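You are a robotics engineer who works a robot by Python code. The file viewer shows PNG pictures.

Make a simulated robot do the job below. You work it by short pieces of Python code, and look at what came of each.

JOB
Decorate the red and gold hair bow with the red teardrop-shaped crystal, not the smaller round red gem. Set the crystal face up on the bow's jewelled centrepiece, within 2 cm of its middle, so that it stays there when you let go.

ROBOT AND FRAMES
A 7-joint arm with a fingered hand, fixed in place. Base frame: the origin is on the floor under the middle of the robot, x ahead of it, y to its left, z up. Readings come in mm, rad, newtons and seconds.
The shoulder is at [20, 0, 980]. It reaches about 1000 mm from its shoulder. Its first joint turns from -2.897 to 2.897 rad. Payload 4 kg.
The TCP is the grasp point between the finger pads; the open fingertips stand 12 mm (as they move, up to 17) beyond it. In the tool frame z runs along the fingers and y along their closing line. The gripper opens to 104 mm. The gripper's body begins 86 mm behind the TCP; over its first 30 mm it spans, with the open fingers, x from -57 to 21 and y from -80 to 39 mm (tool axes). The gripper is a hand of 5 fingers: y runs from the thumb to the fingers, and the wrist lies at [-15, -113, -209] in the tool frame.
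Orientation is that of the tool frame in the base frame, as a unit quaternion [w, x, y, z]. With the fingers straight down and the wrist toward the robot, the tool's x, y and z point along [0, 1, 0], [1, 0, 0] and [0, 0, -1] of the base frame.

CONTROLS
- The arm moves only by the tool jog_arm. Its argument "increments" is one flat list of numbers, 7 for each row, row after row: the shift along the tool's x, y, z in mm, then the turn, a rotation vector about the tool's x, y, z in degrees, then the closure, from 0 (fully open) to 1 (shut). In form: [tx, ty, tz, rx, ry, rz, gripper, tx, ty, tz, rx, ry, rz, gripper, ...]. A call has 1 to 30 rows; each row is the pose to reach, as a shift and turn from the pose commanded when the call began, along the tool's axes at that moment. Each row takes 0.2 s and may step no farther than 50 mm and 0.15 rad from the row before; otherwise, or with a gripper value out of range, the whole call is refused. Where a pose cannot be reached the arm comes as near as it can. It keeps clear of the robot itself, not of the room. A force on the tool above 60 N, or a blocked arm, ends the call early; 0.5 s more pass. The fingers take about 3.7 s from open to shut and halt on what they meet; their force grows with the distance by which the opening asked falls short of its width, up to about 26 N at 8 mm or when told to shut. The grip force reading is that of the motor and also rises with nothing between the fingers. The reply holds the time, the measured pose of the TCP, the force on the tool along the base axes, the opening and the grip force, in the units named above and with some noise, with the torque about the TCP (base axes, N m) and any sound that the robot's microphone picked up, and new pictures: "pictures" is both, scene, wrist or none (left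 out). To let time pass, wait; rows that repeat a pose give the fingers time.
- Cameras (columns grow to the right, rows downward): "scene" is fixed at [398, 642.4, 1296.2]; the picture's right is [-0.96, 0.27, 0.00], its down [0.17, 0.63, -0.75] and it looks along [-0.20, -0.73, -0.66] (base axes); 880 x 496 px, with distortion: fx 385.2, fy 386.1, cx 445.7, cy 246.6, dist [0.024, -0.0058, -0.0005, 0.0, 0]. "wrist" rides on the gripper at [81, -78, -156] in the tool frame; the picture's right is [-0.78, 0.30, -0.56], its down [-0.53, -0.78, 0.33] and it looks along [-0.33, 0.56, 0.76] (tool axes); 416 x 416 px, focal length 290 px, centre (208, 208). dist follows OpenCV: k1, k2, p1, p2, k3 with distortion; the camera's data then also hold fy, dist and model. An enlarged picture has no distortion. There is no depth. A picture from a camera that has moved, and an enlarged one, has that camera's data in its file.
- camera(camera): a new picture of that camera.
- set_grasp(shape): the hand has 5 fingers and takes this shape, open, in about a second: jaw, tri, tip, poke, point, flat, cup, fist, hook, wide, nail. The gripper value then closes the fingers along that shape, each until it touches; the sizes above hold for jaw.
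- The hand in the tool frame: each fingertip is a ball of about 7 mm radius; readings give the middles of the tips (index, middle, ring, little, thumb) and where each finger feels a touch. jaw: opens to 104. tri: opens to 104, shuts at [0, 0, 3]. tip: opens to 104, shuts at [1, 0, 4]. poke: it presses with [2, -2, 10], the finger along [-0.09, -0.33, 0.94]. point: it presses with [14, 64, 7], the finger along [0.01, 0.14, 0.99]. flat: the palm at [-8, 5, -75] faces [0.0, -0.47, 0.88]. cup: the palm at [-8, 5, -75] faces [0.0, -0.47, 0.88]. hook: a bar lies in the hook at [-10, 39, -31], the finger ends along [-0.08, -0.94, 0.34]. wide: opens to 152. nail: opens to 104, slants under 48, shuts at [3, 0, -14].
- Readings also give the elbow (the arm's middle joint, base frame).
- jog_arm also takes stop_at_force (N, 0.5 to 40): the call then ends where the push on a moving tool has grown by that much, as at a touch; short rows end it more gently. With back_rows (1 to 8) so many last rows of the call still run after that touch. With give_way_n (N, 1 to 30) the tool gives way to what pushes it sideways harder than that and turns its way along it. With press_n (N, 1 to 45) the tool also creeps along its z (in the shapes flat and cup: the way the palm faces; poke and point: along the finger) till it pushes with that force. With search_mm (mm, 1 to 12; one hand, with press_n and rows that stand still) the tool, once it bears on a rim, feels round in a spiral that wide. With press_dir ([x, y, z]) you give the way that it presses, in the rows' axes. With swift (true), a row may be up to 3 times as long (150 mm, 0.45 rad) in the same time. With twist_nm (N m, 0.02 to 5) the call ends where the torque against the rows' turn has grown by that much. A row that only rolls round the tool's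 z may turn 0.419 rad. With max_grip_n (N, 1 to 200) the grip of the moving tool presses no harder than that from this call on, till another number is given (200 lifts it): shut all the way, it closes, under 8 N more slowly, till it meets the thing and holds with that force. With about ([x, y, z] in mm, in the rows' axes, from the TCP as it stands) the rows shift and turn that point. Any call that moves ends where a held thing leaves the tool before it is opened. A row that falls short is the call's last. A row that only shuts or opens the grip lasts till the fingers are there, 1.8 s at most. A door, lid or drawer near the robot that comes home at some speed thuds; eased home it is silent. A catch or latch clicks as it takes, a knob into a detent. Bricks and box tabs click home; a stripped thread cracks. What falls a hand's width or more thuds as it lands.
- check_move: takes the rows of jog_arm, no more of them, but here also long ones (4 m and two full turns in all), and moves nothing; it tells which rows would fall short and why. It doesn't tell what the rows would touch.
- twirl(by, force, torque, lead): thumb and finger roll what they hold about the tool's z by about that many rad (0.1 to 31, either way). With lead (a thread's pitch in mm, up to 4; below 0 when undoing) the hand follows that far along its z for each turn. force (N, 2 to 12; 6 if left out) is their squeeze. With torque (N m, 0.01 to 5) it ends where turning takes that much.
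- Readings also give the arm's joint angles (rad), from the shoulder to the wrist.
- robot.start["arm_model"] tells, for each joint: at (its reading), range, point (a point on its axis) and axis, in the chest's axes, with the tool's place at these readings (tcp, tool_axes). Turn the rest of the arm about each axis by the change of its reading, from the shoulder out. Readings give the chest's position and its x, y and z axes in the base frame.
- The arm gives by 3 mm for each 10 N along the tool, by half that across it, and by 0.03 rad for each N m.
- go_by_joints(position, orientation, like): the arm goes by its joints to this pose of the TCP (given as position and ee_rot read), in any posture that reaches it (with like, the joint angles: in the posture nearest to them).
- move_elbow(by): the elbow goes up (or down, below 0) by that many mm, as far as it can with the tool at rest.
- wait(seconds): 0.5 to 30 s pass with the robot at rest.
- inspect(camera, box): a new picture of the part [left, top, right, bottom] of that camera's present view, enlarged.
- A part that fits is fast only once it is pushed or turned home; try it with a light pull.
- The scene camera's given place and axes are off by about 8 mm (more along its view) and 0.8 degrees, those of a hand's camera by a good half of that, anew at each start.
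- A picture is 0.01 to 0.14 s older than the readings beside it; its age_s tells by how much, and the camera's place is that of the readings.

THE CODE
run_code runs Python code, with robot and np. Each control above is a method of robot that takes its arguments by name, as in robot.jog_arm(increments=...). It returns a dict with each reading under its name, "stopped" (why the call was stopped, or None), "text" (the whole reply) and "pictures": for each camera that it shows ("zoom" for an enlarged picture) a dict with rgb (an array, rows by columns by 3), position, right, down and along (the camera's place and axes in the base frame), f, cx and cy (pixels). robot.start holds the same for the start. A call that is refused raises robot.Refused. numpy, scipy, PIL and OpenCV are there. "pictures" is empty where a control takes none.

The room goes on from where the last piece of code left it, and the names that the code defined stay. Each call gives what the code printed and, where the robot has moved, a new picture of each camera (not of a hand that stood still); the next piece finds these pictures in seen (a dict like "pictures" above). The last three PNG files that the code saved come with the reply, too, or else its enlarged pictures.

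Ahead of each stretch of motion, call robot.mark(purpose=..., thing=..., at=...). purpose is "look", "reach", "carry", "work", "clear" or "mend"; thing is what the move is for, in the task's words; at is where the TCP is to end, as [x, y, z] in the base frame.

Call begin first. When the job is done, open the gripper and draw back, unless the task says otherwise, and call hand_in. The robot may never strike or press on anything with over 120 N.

Request:
begin()

```text
The code runs in /workdir/runs/start0.
t: 0.0
position: [353.8, 347.2, 934.6]
ee_rot: [0.0, 0.707, 0.707, 0.0]
force: [-0.9, -0.1, 0.2]
wrist_torque: [-0.02, 0.02, 0.0]
finger_gap: 103.6
finger_force: 0.0
shape: jaw
fingertips: [[6.3, 58.0, 2.8], [-11.2, 58.6, 4.4], [-28.1, 59.2, -0.4], [-43.2, 56.5, -19.1], [0.1, -58.8, 1.9]]
joint angles: [-0.97, 0.215, 0.019, 1.936, -0.806, 0.778, 1.52]
elbow: [64.9, 66.5, 1352.1]
chest position: [0.6, 0.3, 979.8]
chest axes: [[1.0, 0.0, 0.0], [0.0, 1.0, 0.0], [0.0, 0.0, 1.0]]
at 0 s; pictures: scene, wrist
```

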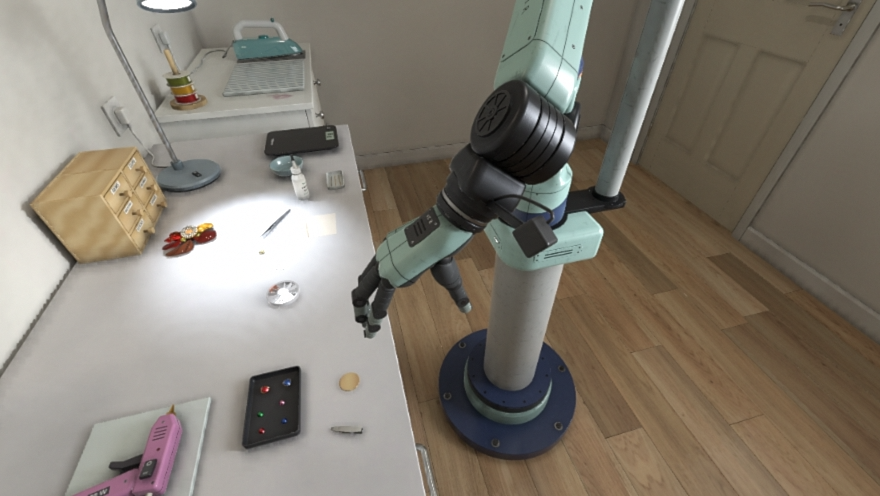

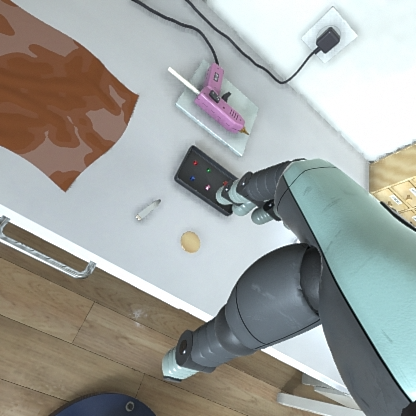

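```python
import cv2, json
from PIL import Image
st=robot.start
print(st.keys())
for k,v in st['pictures'].items():
    print(k,{a:b for a,b in v.items() if a!='rgb'})
print(st['arm_model'])
z1=robot.inspect(camera='scene',box=[225,355,325,455])
z2=robot.inspect(camera='scene',box=[145,200,235,280])
z3=robot.inspect(camera='wrist',box=[165,135,255,225])
for z in (z1,z2,z3):
    print(z['text']); print({a:b for a,b in z['pictures']['zoom'].items() if a!='rgb'}, z['pictures']['zoom']['rgb'].shape)
```

```text
dict_keys(['stopped', 'text', 't', 'position', 'ee_rot', 'force', 'wrist_torque', 'finger_gap', 'finger_force', 'shape', 'fingertips', 'joint angles', 'elbow', 'chest position', 'chest axes', 'pictures', 'arm_model'])
scene {'position': array([ 398. ,  642.4, 1296.2]), 'right': array([-0.9642,  0.2653,  0.    ]), 'down': array([ 0.1746,  0.6344, -0.753 ]), 'along': array([-0.1998, -0.726 , -0.658 ]), 'f': 385.2, 'cx': 445.7, 'cy': 246.6, 'fy': 386.1, 'dist': array([ 0.024 , -0.0058, -0.0005,  0.    ,  0.    ]), 'model': 'radial', 'age_s': 0.088}
wrist {'position': array([ 274.9,  431.3, 1090. ]), 'right': array([ 0.2953, -0.776 ,  0.5572]), 'down': array([-0.7767, -0.5347, -0.333 ]), 'along': array([ 0.5563, -0.3344, -0.7607]), 'f': 289.5, 'cx': 208.0, 'cy': 208.0, 'age_s': 0.033}
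{'at': [-0.97128, 0.21485, 0.01972, 1.9354, -0.80634, 0.77807, 1.52053], 'range': [[-2.86234, 2.86234], [-1.46608, 2.05949], [-2.56563, 2.56563], [0.03491, 2.6529], [-2.86234, 2.86234], [-2.00713, 2.00713], [-3.00197, 3.00197]], 'point': [[20.0, 0.0, -190.0], [20.0, 0.0, 0.0], [33.7, 20.1, 111.4], [65.7, 66.9, 371.3], [121.3, 152.1, 304.7], [239.3, 333.3, 163.2], [281.4, 333.3, 107.3]], 'axis': [[0.0, 0.0, -1.0], [-0.8256, 0.5643, 0.0], [0.1203, 0.176, 0.977], [-0.8363, 0.5483, 0.0042], [0.4568, 0.701, -0.5476], [-0.7977, 0.0504, -0.601], [0.6018, 0.0, -0.7987]], 'slides': [False, False, False, False, False, False, False], 'tcp': [352.8, 348.3, -46.0], 'tool_axes': [[0.0, 1.0, 0.0], [1.0, 0.0, 0.0], [0.0, 0.0, -1.0]]}
5.02 times; it has an f, cx and cy of its own
{'position': array([ 398. ,  642.4, 1296.2]), 'right': array([-0.9642,  0.2653,  0.    ]), 'down': array([ 0.1746,  0.6344, -0.753 ]), 'along': array([-0.1998, -0.726 , -0.658 ]), 'f': 1933.7, 'cx': 1289.8, 'cy': -538.8, 'age_s': 0.088} (497, 880, 3)
6.27 times; it has an f, cx and cy of its own
{'position': array([ 398. ,  642.4, 1296.2]), 'right': array([-0.9642,  0.2653,  0.    ]), 'down': array([ 0.1746,  0.6344, -0.753 ]), 'along': array([-0.1998, -0.726 , -0.658 ]), 'f': 2416.6, 'cx': 2028.3, 'cy': 289.4, 'age_s': 0.088} (497, 880, 3)
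4.62 times; it has an f, cx and cy of its own
{'position': array([ 274.9,  431.3, 1090. ]), 'right': array([ 0.2953, -0.776 ,  0.5572]), 'down': array([-0.7767, -0.5347, -0.333 ]), 'along': array([ 0.5563, -0.3344, -0.7607]), 'f': 1338.3, 'cx': 198.8, 'cy': 337.4, 'age_s': 0.033} (416, 416, 3)
at 0 s; pictures: 002_zoom.png, 003_zoom.png, 004_zoom.png
```

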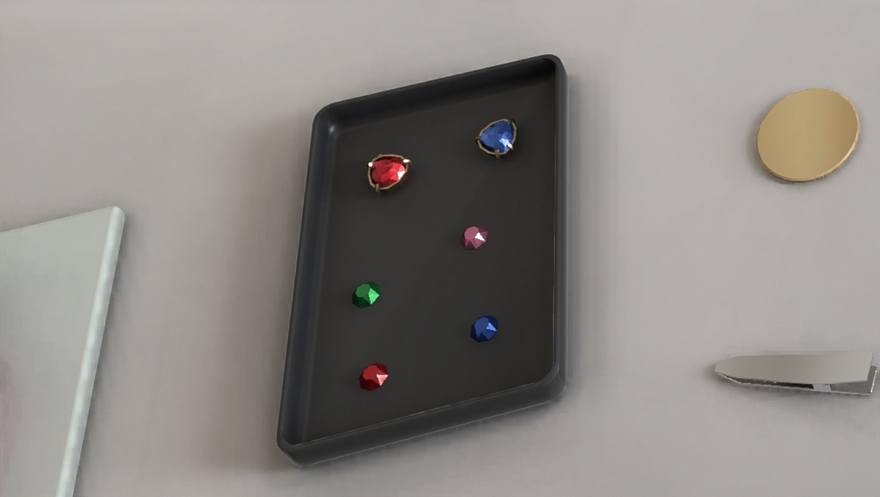

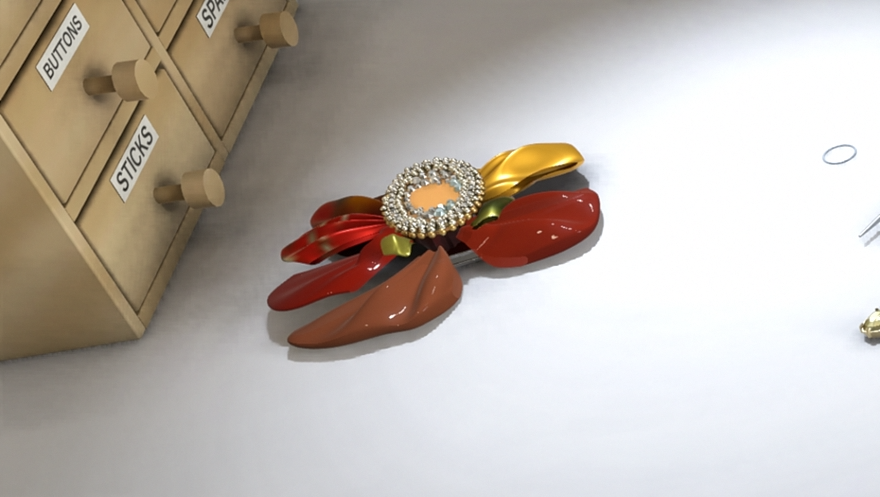

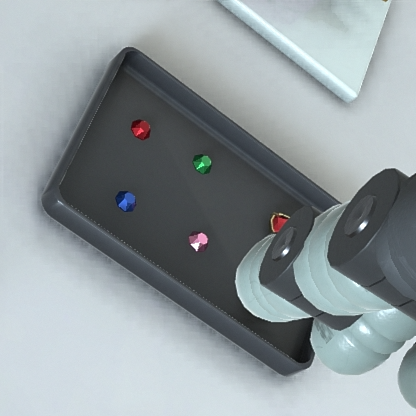

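```python
def ray(p,u,v):
    if 'dist' in p and p.get('dist') is not None:
        K=np.array([[p['f'],0,p['cx']],[0,p.get('fy',p['f']),p['cy']],[0,0,1]])
        x,y=cv2.undistortPoints(np.array([[[u,v]]],float),K,np.array(p['dist']))[0,0]
    else:
        x=(u-p['cx'])/p['f'];y=(v-p['cy'])/p['f']
    d=p['right']*x+p['down']*y+p['along']
    return np.array(p['position'],float),d/np.linalg.norm(d)
def tri(rs):
    A=np.zeros((3,3));b=np.zeros(3)
    for o,d in rs:
        M=np.eye(3)-np.outer(d,d);A+=M;b+=M@o
    X=np.linalg.solve(A,b)
    return X,[round(float(np.linalg.norm(np.cross(X-o,d))),1) for o,d in rs]
def onz(p,u,v,z):
    o,d=ray(p,u,v);return o+d*(z-o[2])/d[2]
def proj(p,X):
    d=np.array(X)-p['position'];x=d@p['right']/(d@p['along']);y=d@p['down']/(d@p['along'])
    if 'dist' in p:
        k=p['dist'];r2=x*x+y*y;s=1+k[0]*r2+k[1]*r2*r2
        x,y=x*s+2*k[2]*x*y+k[3]*(r2+2*x*x),y*s+k[2]*(r2+2*y*y)+2*k[3]*x*y
    return np.array([p['cx']+p['f']*x,p['cy']+p.get('fy',p['f'])*y])
np.set_printoptions(precision=2,suppress=True)
S1=z1['pictures']['zoom'];S2=z2['pictures']['zoom'];W1=z3['pictures']['zoom']
S0=st['pictures']['scene'];W0=st['pictures']['wrist']
for n,a,b in [('red',(374,377),(141,129)),('green',(366,295),(202,163)),('blue',(484,329),(126,201)),('pink',(474,238),(198,241)),('tear',(387,172),(283,223))]:
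    print(n,tri([ray(S1,*a),ray(W1,*b)]))
print('disc',tri([ray(S1,808,135),ray(W0,190,241)]))
print('clip tip',tri([ray(S1,716,369),ray(W0,160,200)]))
a=robot.inspect(camera='scene',box=[245,372,285,406])
b=robot.inspect(camera='scene',box=[170,218,210,252])
c=robot.inspect(camera='scene',box=[200,130,380,320])
```

```text
red (array([587.6 , 333.13, 739.37]), [6.4, 6.4])
green (array([591.36, 307.42, 740.07]), [6.5, 6.5])
blue (array([558.19, 326.52, 737.92]), [6.1, 6.1])
pink (array([561.74, 296.9 , 738.77]), [6.4, 6.4])
tear (array([585.89, 271.94, 746.32]), [6.6, 6.6])
disc (array([461.81, 289.56, 736.98]), [5.4, 5.4])
clip tip (array([494.42, 355.17, 733.45]), [5.3, 5.3])
at 0 s; pictures: 005_zoom.png, 006_zoom.png, 007_zoom.png
```

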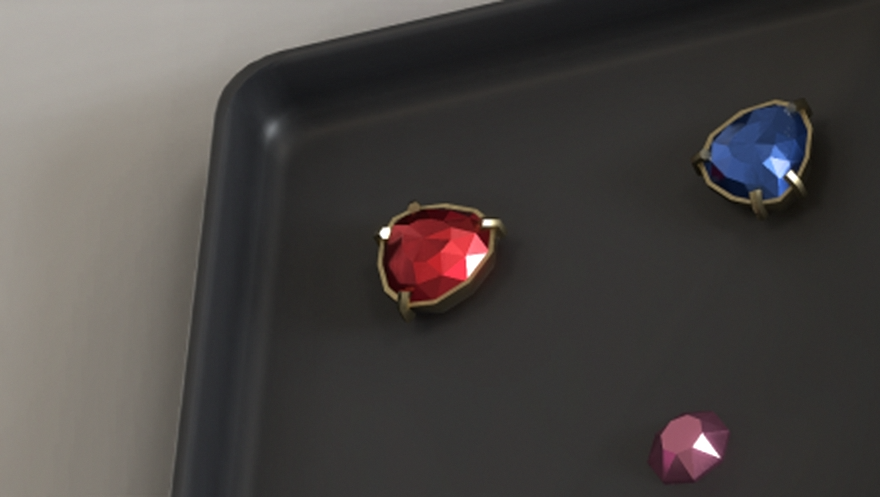

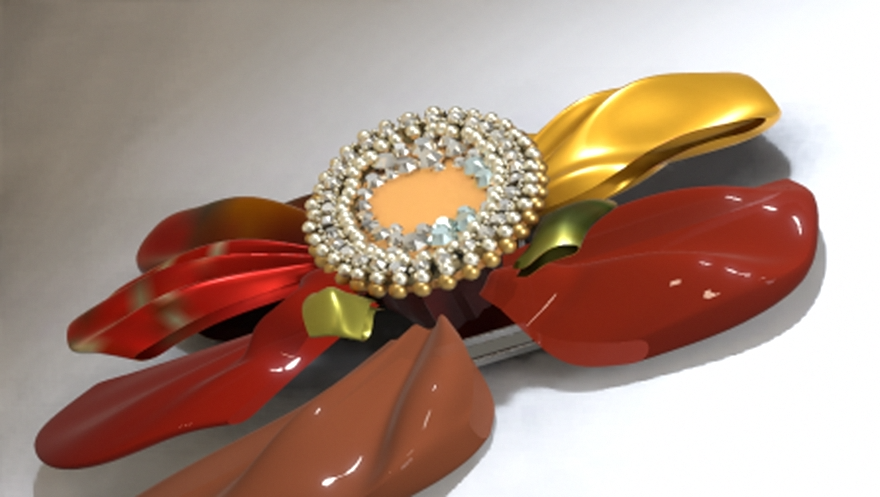

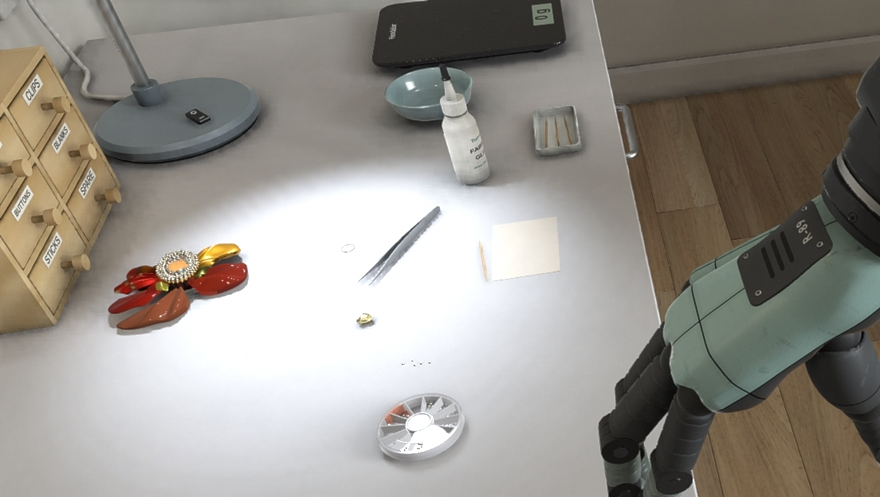

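```python
def ortho(p,cx,cy,z,half,n=800,grid=10):
    # up = +x, left = +y
    s=2*half/n
    ii,jj=np.mgrid[0:n,0:n]
    X=cx+(n/2-ii)*s;Y=cy+(n/2-jj)*s
    d=np.stack([X,Y,np.full_like(X,z)],-1)-p['position']
    x=d@p['right']/(d@p['along']);y=d@p['down']/(d@p['along'])
    if 'dist' in p:
        k=p['dist'];r2=x*x+y*y;ss=1+k[0]*r2+k[1]*r2*r2;x,y=x*ss,y*ss
    u=(p['cx']+p['f']*x).astype('f');v=(p['cy']+p.get('fy',p['f'])*y).astype('f')
    im=cv2.remap(np.ascontiguousarray(p['rgb']),u,v,cv2.INTER_CUBIC)
    if grid:
        ov=im.copy()
        for gx in np.arange(np.ceil((cx-half)/grid)*grid,cx+half,grid):
            i=int(n/2-(gx-cx)/s);cv2.line(ov,(0,i),(n,i),(0,255,255),1);cv2.putText(im,str(int(gx)),(2,i-2),0,0.4,(255,255,0),1);cv2.putText(ov,str(int(gx)),(2,i-2),0,0.4,(255,255,0),1)
        for gy in np.arange(np.ceil((cy-half)/grid)*grid,cy+half,grid):
            j=int(n/2-(gy-cy)/s);cv2.line(ov,(j,0),(j,n),(0,255,255),1);cv2.putText(im,str(int(gy)),(j+2,12),0,0.4,(255,255,0),1);cv2.putText(ov,str(int(gy)),(j+2,12),0,0.4,(255,255,0),1)
        im=cv2.addWeighted(im,0.8,ov,0.2,0)
    return im
S3=a['pictures']['zoom'];S4=b['pictures']['zoom'];S5=c['pictures']['zoom']
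print(onz(S3,437,255,740),onz(S4,422,198,765),onz(S4,422,198,755))
Image.fromarray(ortho(S1,575,295,740,80)).save('o1.png')
Image.fromarray(ortho(S3,590,268,740,20,grid=5)).save('o2.png')
Image.fromarray(ortho(S0,650,50,735,450,grid=50)).save('o3.png')
```

```text
[584.8  275.52 740.  ] [ 761.62 -139.44  765.  ] [ 768.47 -154.16  755.  ]
at 0 s; pictures: o1.png, o2.png, o3.png
```

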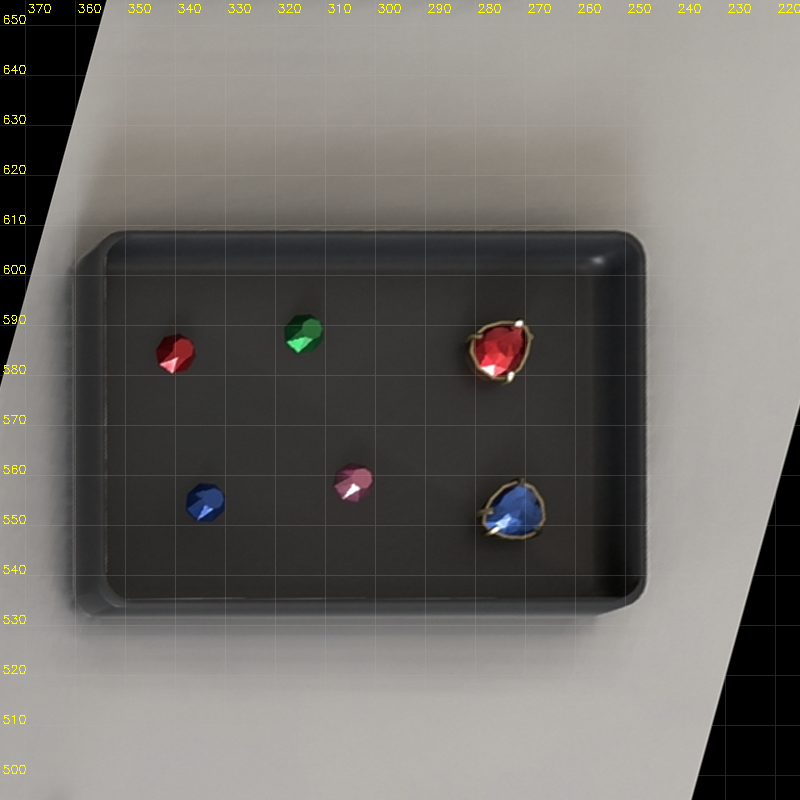

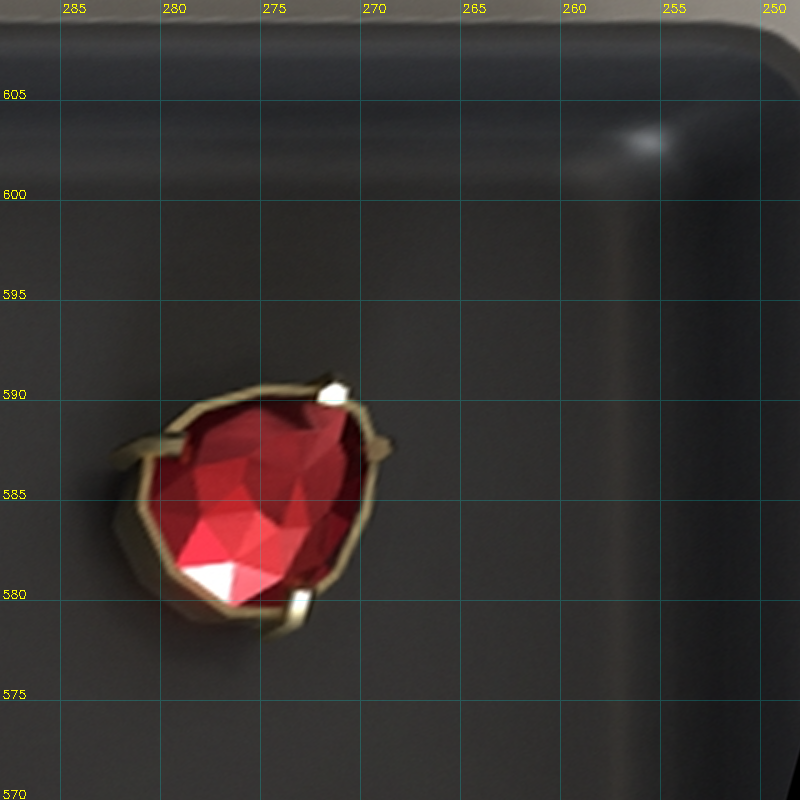

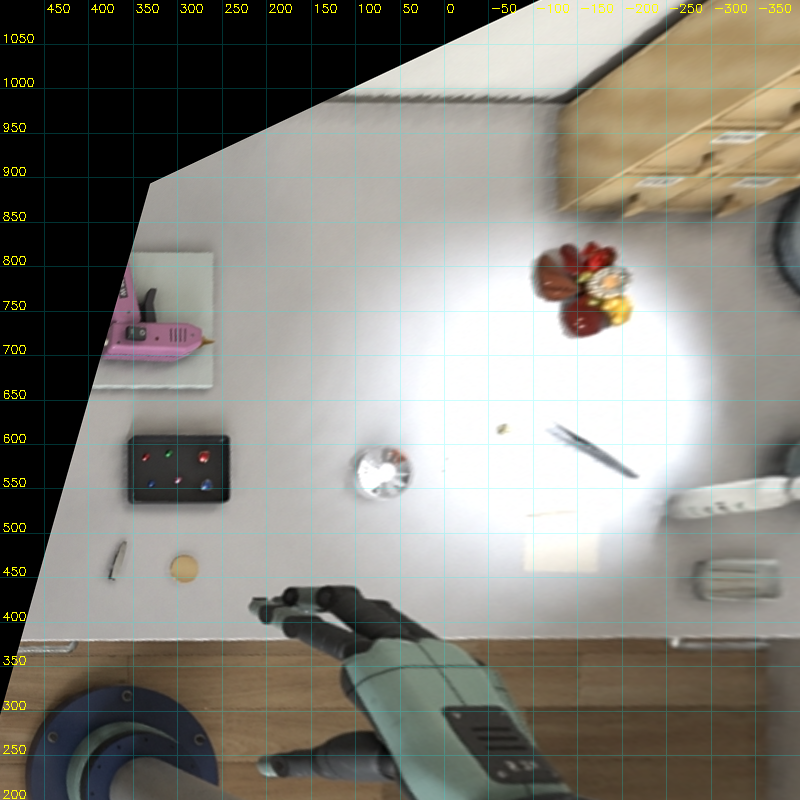

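```python
r=robot.camera(camera='wrist');print(r['text'],r.keys());print({k:v for k,v in r['pictures']['wrist'].items() if k!='rgb'})
W2=robot.inspect(camera='wrist',box=[125,180,215,270])['pictures']['zoom']
W3=robot.inspect(camera='wrist',box=[160,55,270,165])['pictures']['zoom']
S6=robot.inspect(camera='scene',box=[60,380,230,496])['pictures']['zoom']
S7=robot.inspect(camera='scene',box=[335,255,495,345])['pictures']['zoom']
print(W2['position'],W3['position'])
Image.fromarray(np.hstack([W2['rgb'],W3['rgb']])).save('a.png')
Image.fromarray(S6['rgb']).save('b.png');Image.fromarray(S7['rgb']).save('c.png')
o,d=ray(S0,167,5)
for y in(-100,-200,-300,-400):print(o+d*(y-o[1])/d[1])
print('lamp base',onz(S0,188,176,745))
```

```text
taken dict_keys(['stopped', 'text', 'taken', 'pictures'])
{'position': array([ 274.9,  431.3, 1090. ]), 'right': array([ 0.3 , -0.78,  0.56]), 'down': array([-0.78, -0.53, -0.33]), 'along': array([ 0.56, -0.33, -0.76]), 'f': 289.5, 'cx': 208.0, 'cy': 208.0, 'age_s': 0.033}
[ 274.9  431.3 1090. ] [ 274.9  431.3 1090. ]
[ 613.46 -100.   1185.15]
[ 642.49 -200.   1170.19]
[ 671.51 -300.   1155.23]
[ 700.53 -400.   1140.27]
lamp base [ 828.05 -431.08  745.  ]
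at 0 s; pictures: a.png, b.png, c.png
```

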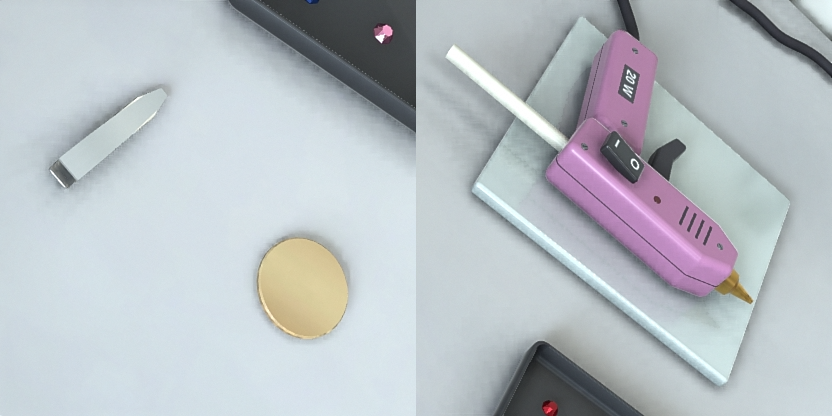

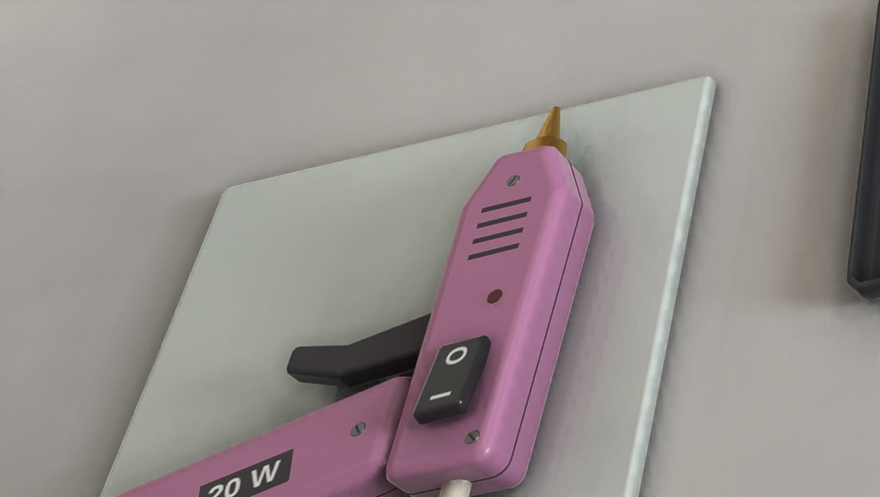

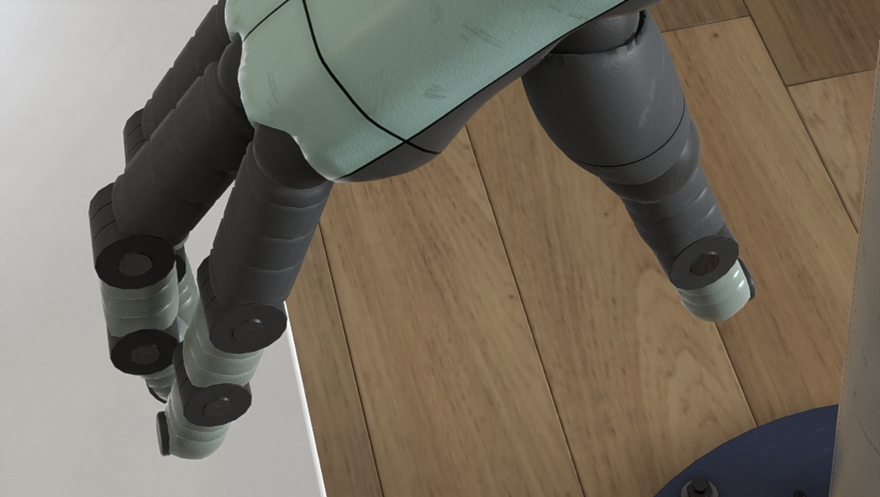

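```python
from scipy.spatial.transform import Rotation as Rot
R0=np.array([[0,1,0],[1,0,0],[0,0,-1.]]).T
def Ryaw(deg): return Rot.from_euler('z',deg,degrees=True).as_matrix()@R0
def Rq(q): return Rot.from_quat([q[1],q[2],q[3],q[0]]).as_matrix()
cmd={'p':np.array([353.5,347.7,934.3]),'R':R0.copy(),'g':0.0}
def rows_for(poses):
    out=[]
    for p,R,g in poses:
        t=cmd['R'].T@(np.array(p)-cmd['p']);rv=Rot.from_matrix(cmd['R'].T@R).as_rotvec(degrees=True)
        out+=list(map(float,t))+list(map(float,rv))+[float(g)]
    return out
def ease(n):
    s=np.arange(1,n+1)/n;return s*s*(3-2*s)
def line(p,R,g,n):
    rv=Rot.from_matrix(cmd['R'].T@R).as_rotvec()
    return [(cmd['p']+(np.array(p)-cmd['p'])*s,cmd['R']@Rot.from_rotvec(rv*s).as_matrix(),cmd['g']+(g-cmd['g'])*(i+1)/n) for i,s in enumerate(ease(n))]
log=[]
def run(poses,**kw):
    r=robot.jog_arm(increments=rows_for(poses),**kw)
    cmd['p'],cmd['R'],cmd['g']=np.array(poses[-1][0],float),poses[-1][1],poses[-1][2]
    log.append(r);print(r['text']);return r
poses=line([585,272,800],Ryaw(45),0.80,15)
print(robot.check_move(increments=rows_for(poses))['text'])
print(robot.check_move(increments=rows_for([([585,272,800],Ryaw(45),0.8),([585,272,735],Ryaw(45),0.8),([585,272,800],Ryaw(45),0.8),([765,-148,820],Ryaw(10),0.8),([765,-148,760],Ryaw(10),0.8)]))['text'])
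```

```text
every row is in reach
fingertips at the last pose, as now bent (base frame): [[621.0, 318.0, 797.0], [634.0, 307.0, 796.0], [646.0, 294.0, 800.0], [655.0, 282.0, 819.0], [543.0, 231.0, 798.0]]
every row is in reach
fingertips at the last pose, as now bent (base frame): [[820.0, -131.0, 757.0], [824.0, -148.0, 756.0], [827.0, -165.0, 760.0], [828.0, -180.0, 779.0], [706.0, -158.0, 758.0]]
at 0 s; pictures: scene, wrist
```

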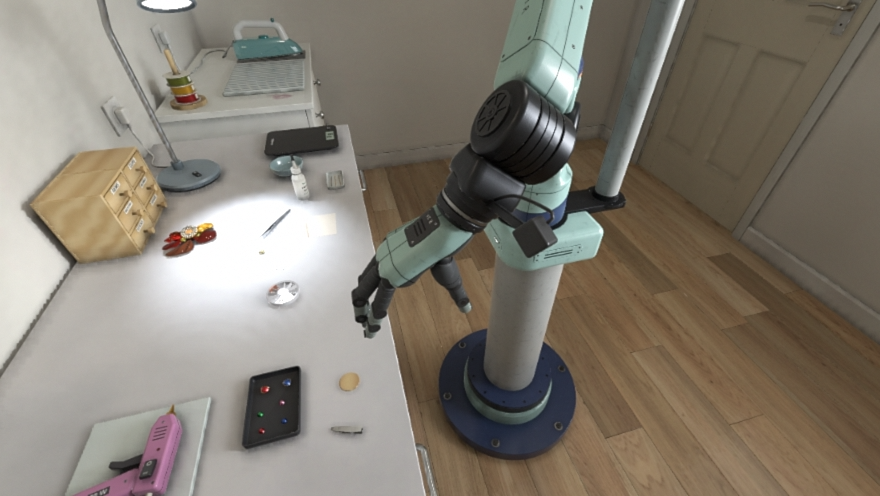

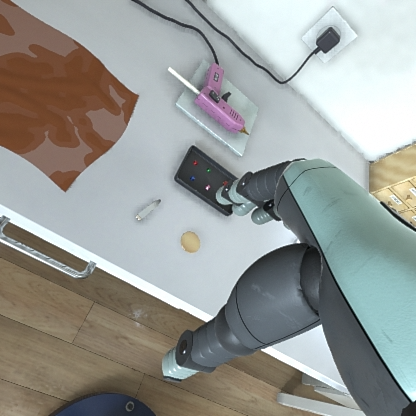

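```python
robot.mark(purpose='reach',thing='red teardrop-shaped crystal',at=[585,272,790])
r=robot.set_grasp(shape='nail');print(r['text'])
r=run(line([585,272,790],Ryaw(45),0.80,15),pictures='both')
H1=r
```

```text
t: 0.9
position: [353.7, 347.2, 934.6]
ee_rot: [0.0, 0.707, 0.707, 0.0]
force: [0.1, 0.7, -0.4]
wrist_torque: [0.01, 0.02, 0.02]
finger_gap: 103.1
finger_force: 0.1
shape: nail
fingertips: [[0.4, 57.9, 3.4], [-9.4, -4.2, -42.6], [-24.4, -7.7, -50.9], [-36.3, -10.2, -54.5], [0.1, -58.8, 1.9]]
joint angles: [-0.972, 0.215, 0.019, 1.936, -0.806, 0.778, 1.52]
elbow: [64.9, 66.5, 1352.1]
chest position: [0.6, 0.3, 979.8]
chest axes: [[1.0, 0.0, 0.0], [0.0, 1.0, 0.0], [0.0, 0.0, 1.0]]
t: 4.5
position: [585.5, 272.1, 790.2]
ee_rot: [0.002, 0.385, 0.923, -0.001]
force: [0.9, -0.2, -0.2]
wrist_torque: [0.01, 0.04, -0.02]
finger_gap: 20.2
finger_force: 0.1
shape: nail
fingertips: [[3.3, 14.4, -15.4], [-9.1, -4.5, -47.5], [-24.8, -7.6, -56.6], [-37.4, -8.2, -62.4], [3.2, -16.3, -16.5]]
joint angles: [0.126, 0.857, 0.695, 1.606, -0.71, 0.281, 0.073]
elbow: [301.1, -36.1, 1226.9]
joints allow a turn about the tool's z of: [3.316, -2.443]
chest position: [0.6, 0.3, 979.8]
chest axes: [[1.0, 0.0, 0.0], [0.0, 1.0, 0.0], [0.0, 0.0, 1.0]]
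at 4 s; pictures: scene, wrist
```

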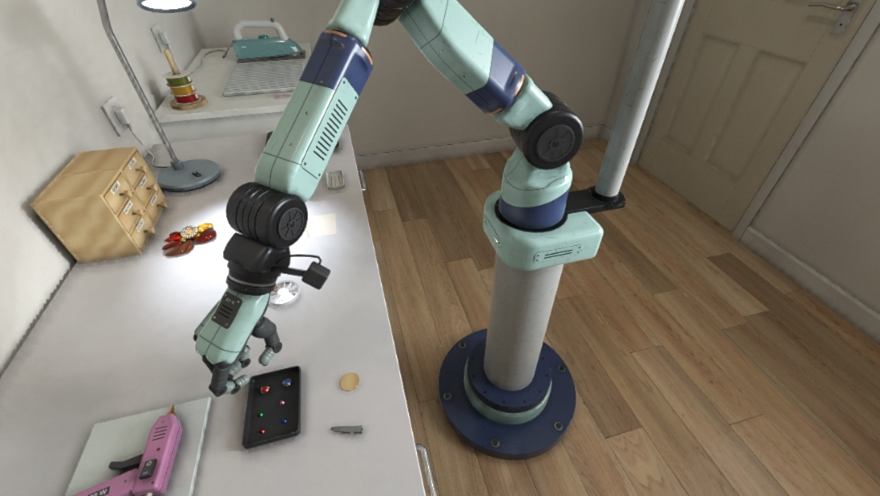

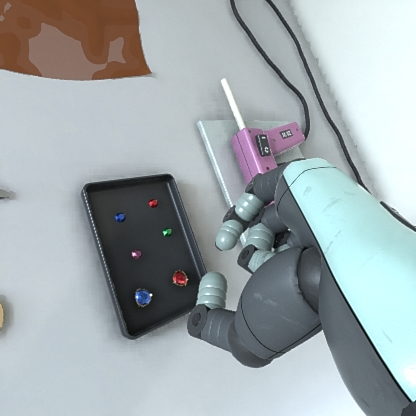

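```python
def zoom(cam,box): return robot.inspect(camera=cam,box=[int(x) for x in box])['pictures']['zoom']
def up(p,k=2): return cv2.resize(p['rgb'],None,fx=k,fy=k,interpolation=cv2.INTER_CUBIC)
W4=zoom('wrist',[100,185,190,275])
W5=zoom('wrist',[125,250,200,325])
W6=zoom('wrist',[165,200,305,340])
W7=zoom('wrist',[195,70,315,190])
S8=zoom('scene',[190,325,310,405])
Image.fromarray(np.hstack([up(W4),up(W5)])).save('a.png')
Image.fromarray(np.hstack([up(W6),up(W7)])).save('b.png')
Image.fromarray(up(S8)).save('c.png')
```

```text
at 4 s; pictures: a.png, b.png, c.png
```

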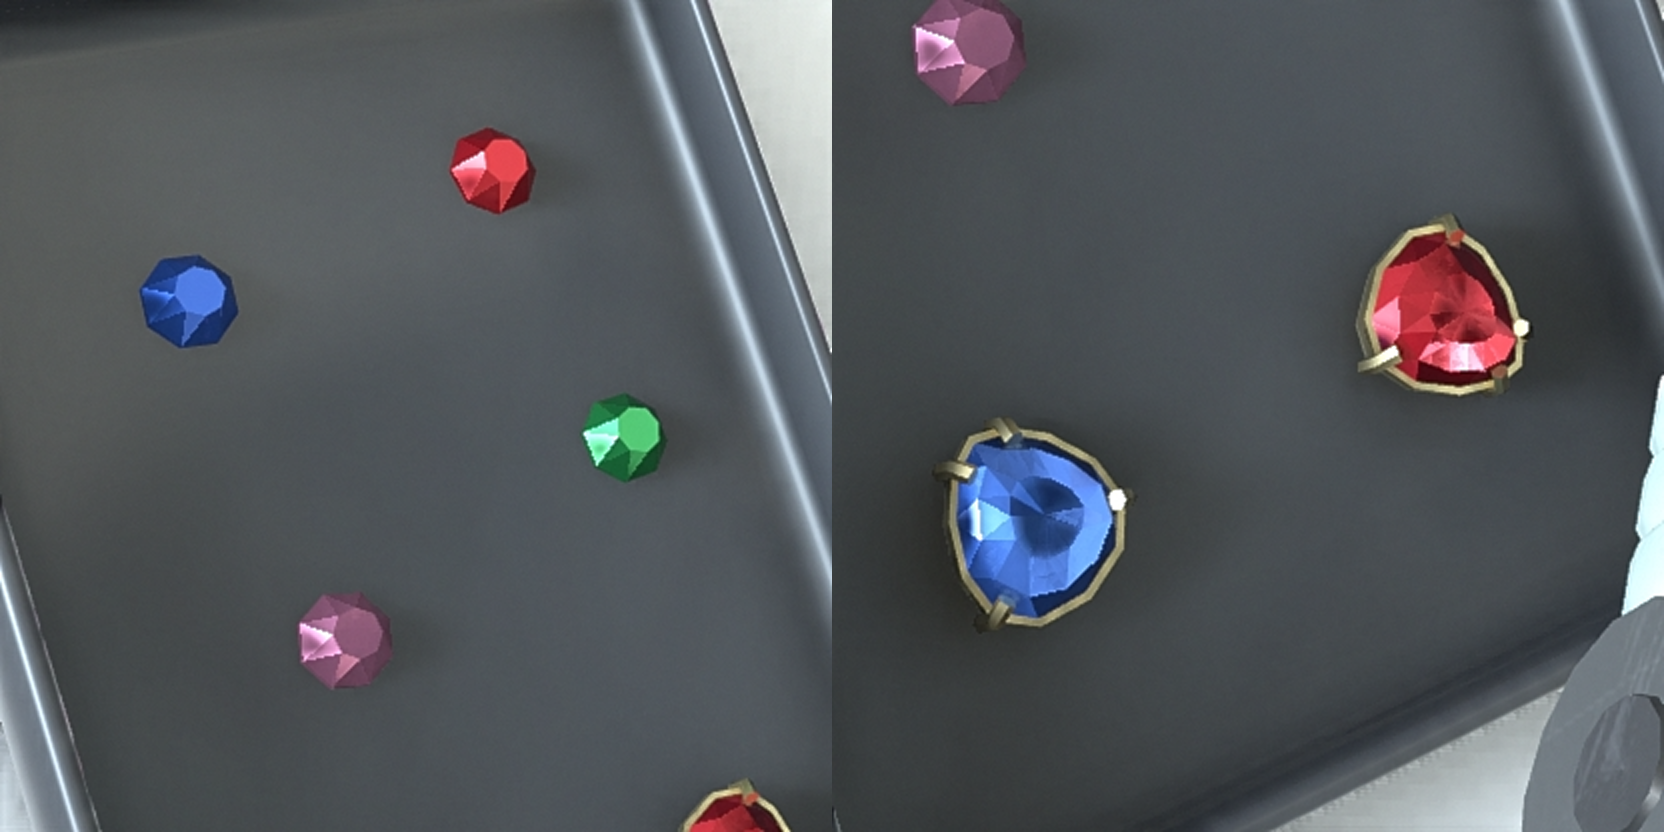

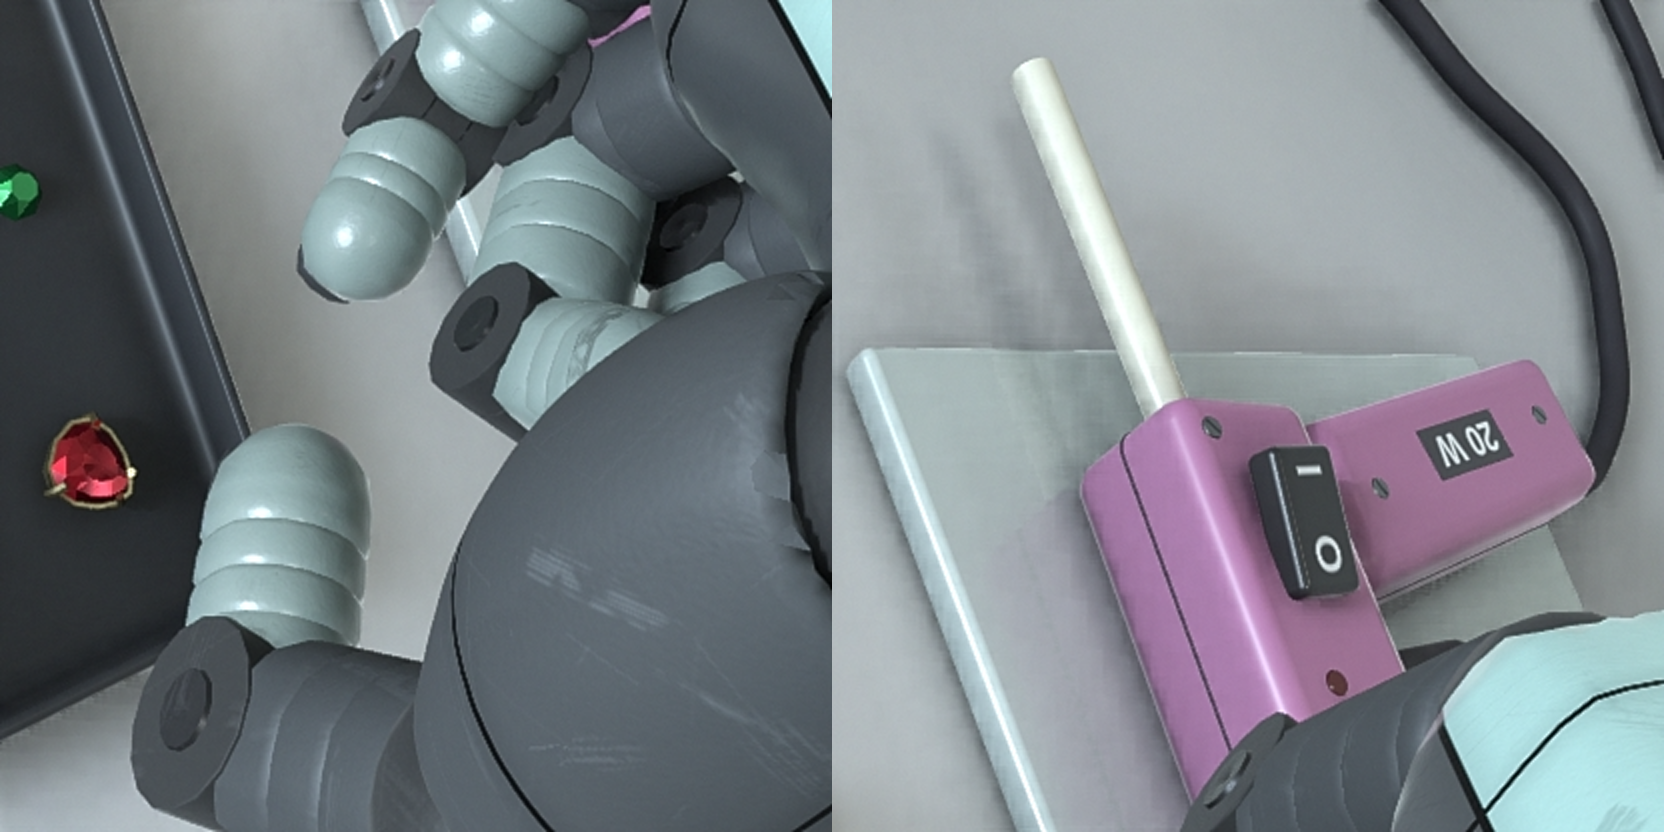

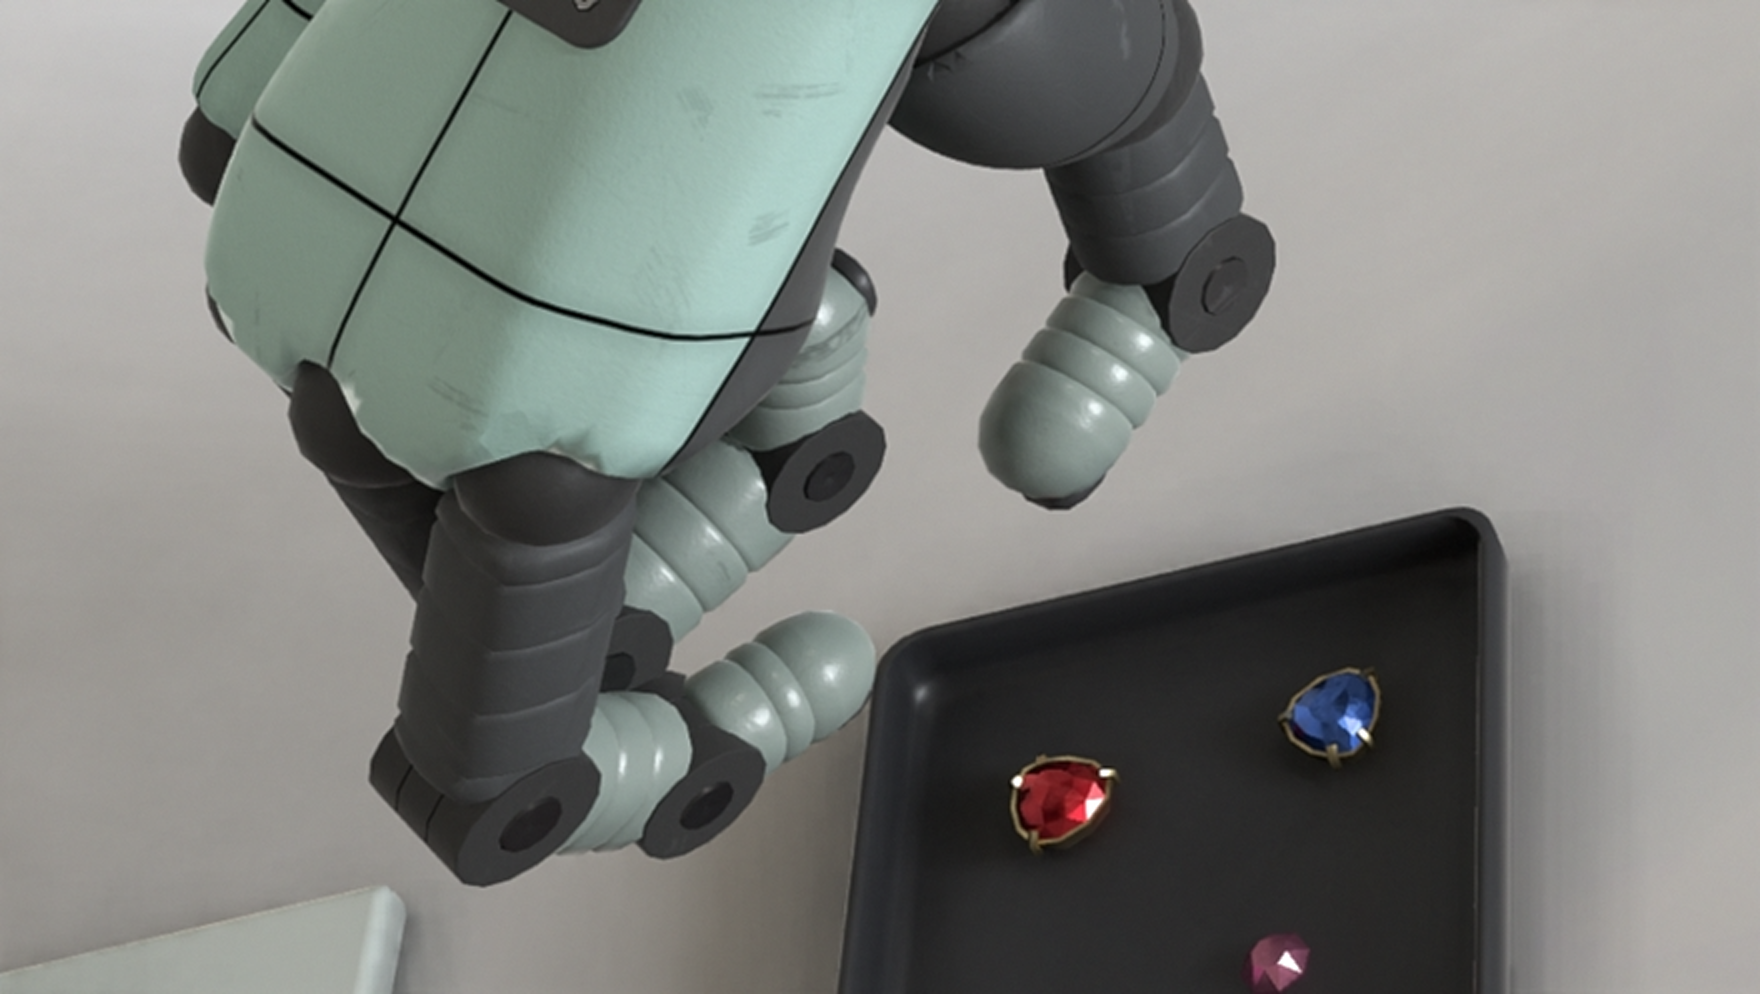

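```python
from scipy.optimize import least_squares
def tipw(r,i): return np.array(r['position'])+Rq(r['ee_rot'])@np.array(r['fingertips'][i])
obs=[]
def add(n,p,u,v,k=1,s=1.0): obs.append((n,p,u/k,v/k,s))
for n,a_,b_,c_ in [('red',(374,377),(141,129.5),(493,170.5)),('green',(366,295),(202.5,163.5),(624.5,437)),('blue',(484,329),(126,201),(189,301.5)),('pink',(474,238),(198.5,241.5),(345,640.5))]:
    add(n,S1,*a_);add(n,W1,*b_);add(n,W4,*c_,k=2)
for n,a_,b_,c_ in [('led',(495,296),(241.5,200),(504.5,683)),('sA',(472,437),(169,147),(380,427)),('sB',(358,429),(208.5,124),(548,488)),('sC',(513,181),(304,246.5),None),('sD',None,(219,51),(707,414)),('O',(456,355),(219,164),(496,553)),('noz',(556,107),(336,302),None)]:
    if a_:add(n,S6,*a_)
    add(n,W3,*b_)
    if c_:add(n,W7,*c_,k=2)
add('disc',S1,808,134);add('disc',W2,303.5,287)
add('prA',S8,1017,781,2);add('prA',W5,689,328,2,2)
add('i1',W6,365,237,2,1.5);add('i1',S8,818,669,2,1.5)
add('t1',W6,295,497,2,2);add('t1',S8,1048,432,2,2)
add('i0',S7,195,431,1,4);add('t0',S7,714,288,1,4)
known={'i1':tipw(H1,0),'t1':tipw(H1,4),'i0':tipw(st,0),'t0':tipw(st,4)}
def isS(p): return abs(p['position'][2]-1296.2)<0.01
def corr(p,x):
    e=x[:6] if isS(p) else x[6:12]
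    R=np.array([p['right'],p['down'],p['along']]).T
    R2=R@Rot.from_rotvec(e[3:6],degrees=True).as_matrix()
    q=dict(p);q['position']=p['position']+R@e[:3];q['right'],q['down'],q['along']=R2.T
    return q
def solve(verbose=True):
    global E,P,res,DP
    names=sorted({o[0] for o in obs})
    keys=sorted({tuple(o[1]['position']) for o in obs if not isS(o[1])})
    X0=[known[n] if n in known else tri([ray(o[1],o[2],o[3]) for o in obs if o[0]==n])[0] for n in names]
    m=12+6*len(keys)
    def cam(p,x):
        if isS(p):return corr(p,x)
        k=keys.index(tuple(p['position']));y=x[:12].copy();y[6:]+=x[12+6*k:18+6*k];return corr(p,y)
    def f(x):
        X=x[m:].reshape(-1,3);r=[]
        for n,p,u,v,s in obs: r+=list((proj(cam(p,x),X[names.index(n)])-[u,v])/s)
        for n in known:
            if n in names:r+=list((X[names.index(n)]-known[n])/0.5)
        r+=list(x[:12]/[5,5,8,.5,.5,.5,3,3,4,.3,.3,.3])
        r+=list(x[12:m]/np.tile([.2,.2,.2,.04,.04,.04],len(keys)))
        return np.array(r)
    res=least_squares(f,np.r_[np.zeros(m),np.ravel(X0)])
    E=res.x[:12];P=dict(zip(names,res.x[m:].reshape(-1,3)));DP={k:res.x[12+6*i:18+6*i] for i,k in enumerate(keys)}
    sd=np.sqrt(np.diag(np.linalg.inv(res.jac.T@res.jac)))
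    if verbose:
        print('E',E,'\nsd',sd[:12],'cost',res.cost,len(res.fun)-len(res.x))
        for i,n in enumerate(names):print(n,P[n],sd[m+3*i:m+3+3*i],known.get(n,''))
        print([(o[0],res.fun[2*i:2*i+2].round(1)) for i,o in enumerate(obs) if np.abs(res.fun[2*i:2*i+2]).max()>1.5])
def C(p):
    y=E.copy()
    if not isS(p): y[6:]+=DP.get(tuple(p['position']),0)
    return corr(p,y)
solve()
def totool(r,X): return Rq(r['ee_rot']).T@(X-np.array(r['position']))
for n,s,w in [('idx DIP hub',(708,805),(374,80)),('thumb IP hub',(1226,286),(183,708))]:
    X,e=tri([ray(C(S8),s[0]/2,s[1]/2),ray(C(W6),w[0]/2,w[1]/2)]);print(n,totool(H1,X),e)
```

```text
E [-1.57 -2.23  0.5   0.42 -0.14  0.16 -0.1  -4.48  2.03 -0.38 -0.5  -0.17] 
sd [2.27 2.1  2.72 0.23 0.26 0.12 0.71 0.71 0.92 0.11 0.13 0.19] cost 18.434702461906397 41
O [705.07 355.6  777.78] [0.73 0.52 0.83] 
blue [556.95 326.62 742.51] [0.47 0.5  0.75] 
disc [461.31 288.79 741.65] [0.68 0.92 1.35] 
green [590.71 306.85 742.8 ] [0.51 0.45 0.8 ] 
i0 [411.8  353.63 931.7 ] [0.46 0.47 0.48] [411.8 353.5 931.8]
i1 [593.78 284.6  804.85] [0.39 0.38 0.44] [593.37 284.63 805.58]
led [701.13 337.72 773.64] [0.72 0.51 0.83] 
noz [705.25 268.05 761.02] [1.08 0.87 1.35] 
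pink [560.88 296.91 742.66] [0.5  0.47 0.82] 
prA [591.1 266.7 747.6] [0.59 0.51 0.97] 
red [586.71 332.6  742.59] [0.48 0.47 0.76] 
sA [697.22 378.46 773.09] [0.71 0.52 0.83] 
sB [729.14 367.54 773.28] [0.81 0.56 0.87] 
sC [705.29 300.15 773.51] [0.99 0.77 1.23] 
sD [778.87 379.56 773.56] [1.58 0.69 1.15] 
t0 [295.1  347.25 932.71] [0.47 0.48 0.49] [295.  347.3 932.7]
t1 [571.13 262.56 807.48] [0.39 0.39 0.44] [571.62 262.96 806.69]
[('t1', array([-1.9,  1.9]))]
idx DIP hub [  7.4   32.22 -14.87] [0.6, 0.6]
thumb IP hub [ 10.97 -40.21 -24.1 ] [0.1, 0.1]
at 4 s; pictures: none, as the robot has not moved
```

```python
W8=zoom('wrist',[150,248,210,308])
W9=zoom('wrist',[70,165,250,345])
S9=zoom('scene',[250,378,280,400])
Image.fromarray(np.hstack([up(W8),up(W9)])).save('a.png')
Image.fromarray(S9['rgb']).save('b.png')
ims=[]
for z in (745.5,746.5,747.5):
    ims.append(np.vstack([ortho(C(W8),587,270,z,10,500,grid=5),ortho(C(S9),587,270,z,10,500,grid=5)]))
Image.fromarray(np.hstack(ims)).save('c.png')
```

```text
at 4 s; pictures: a.png, b.png, c.png
```

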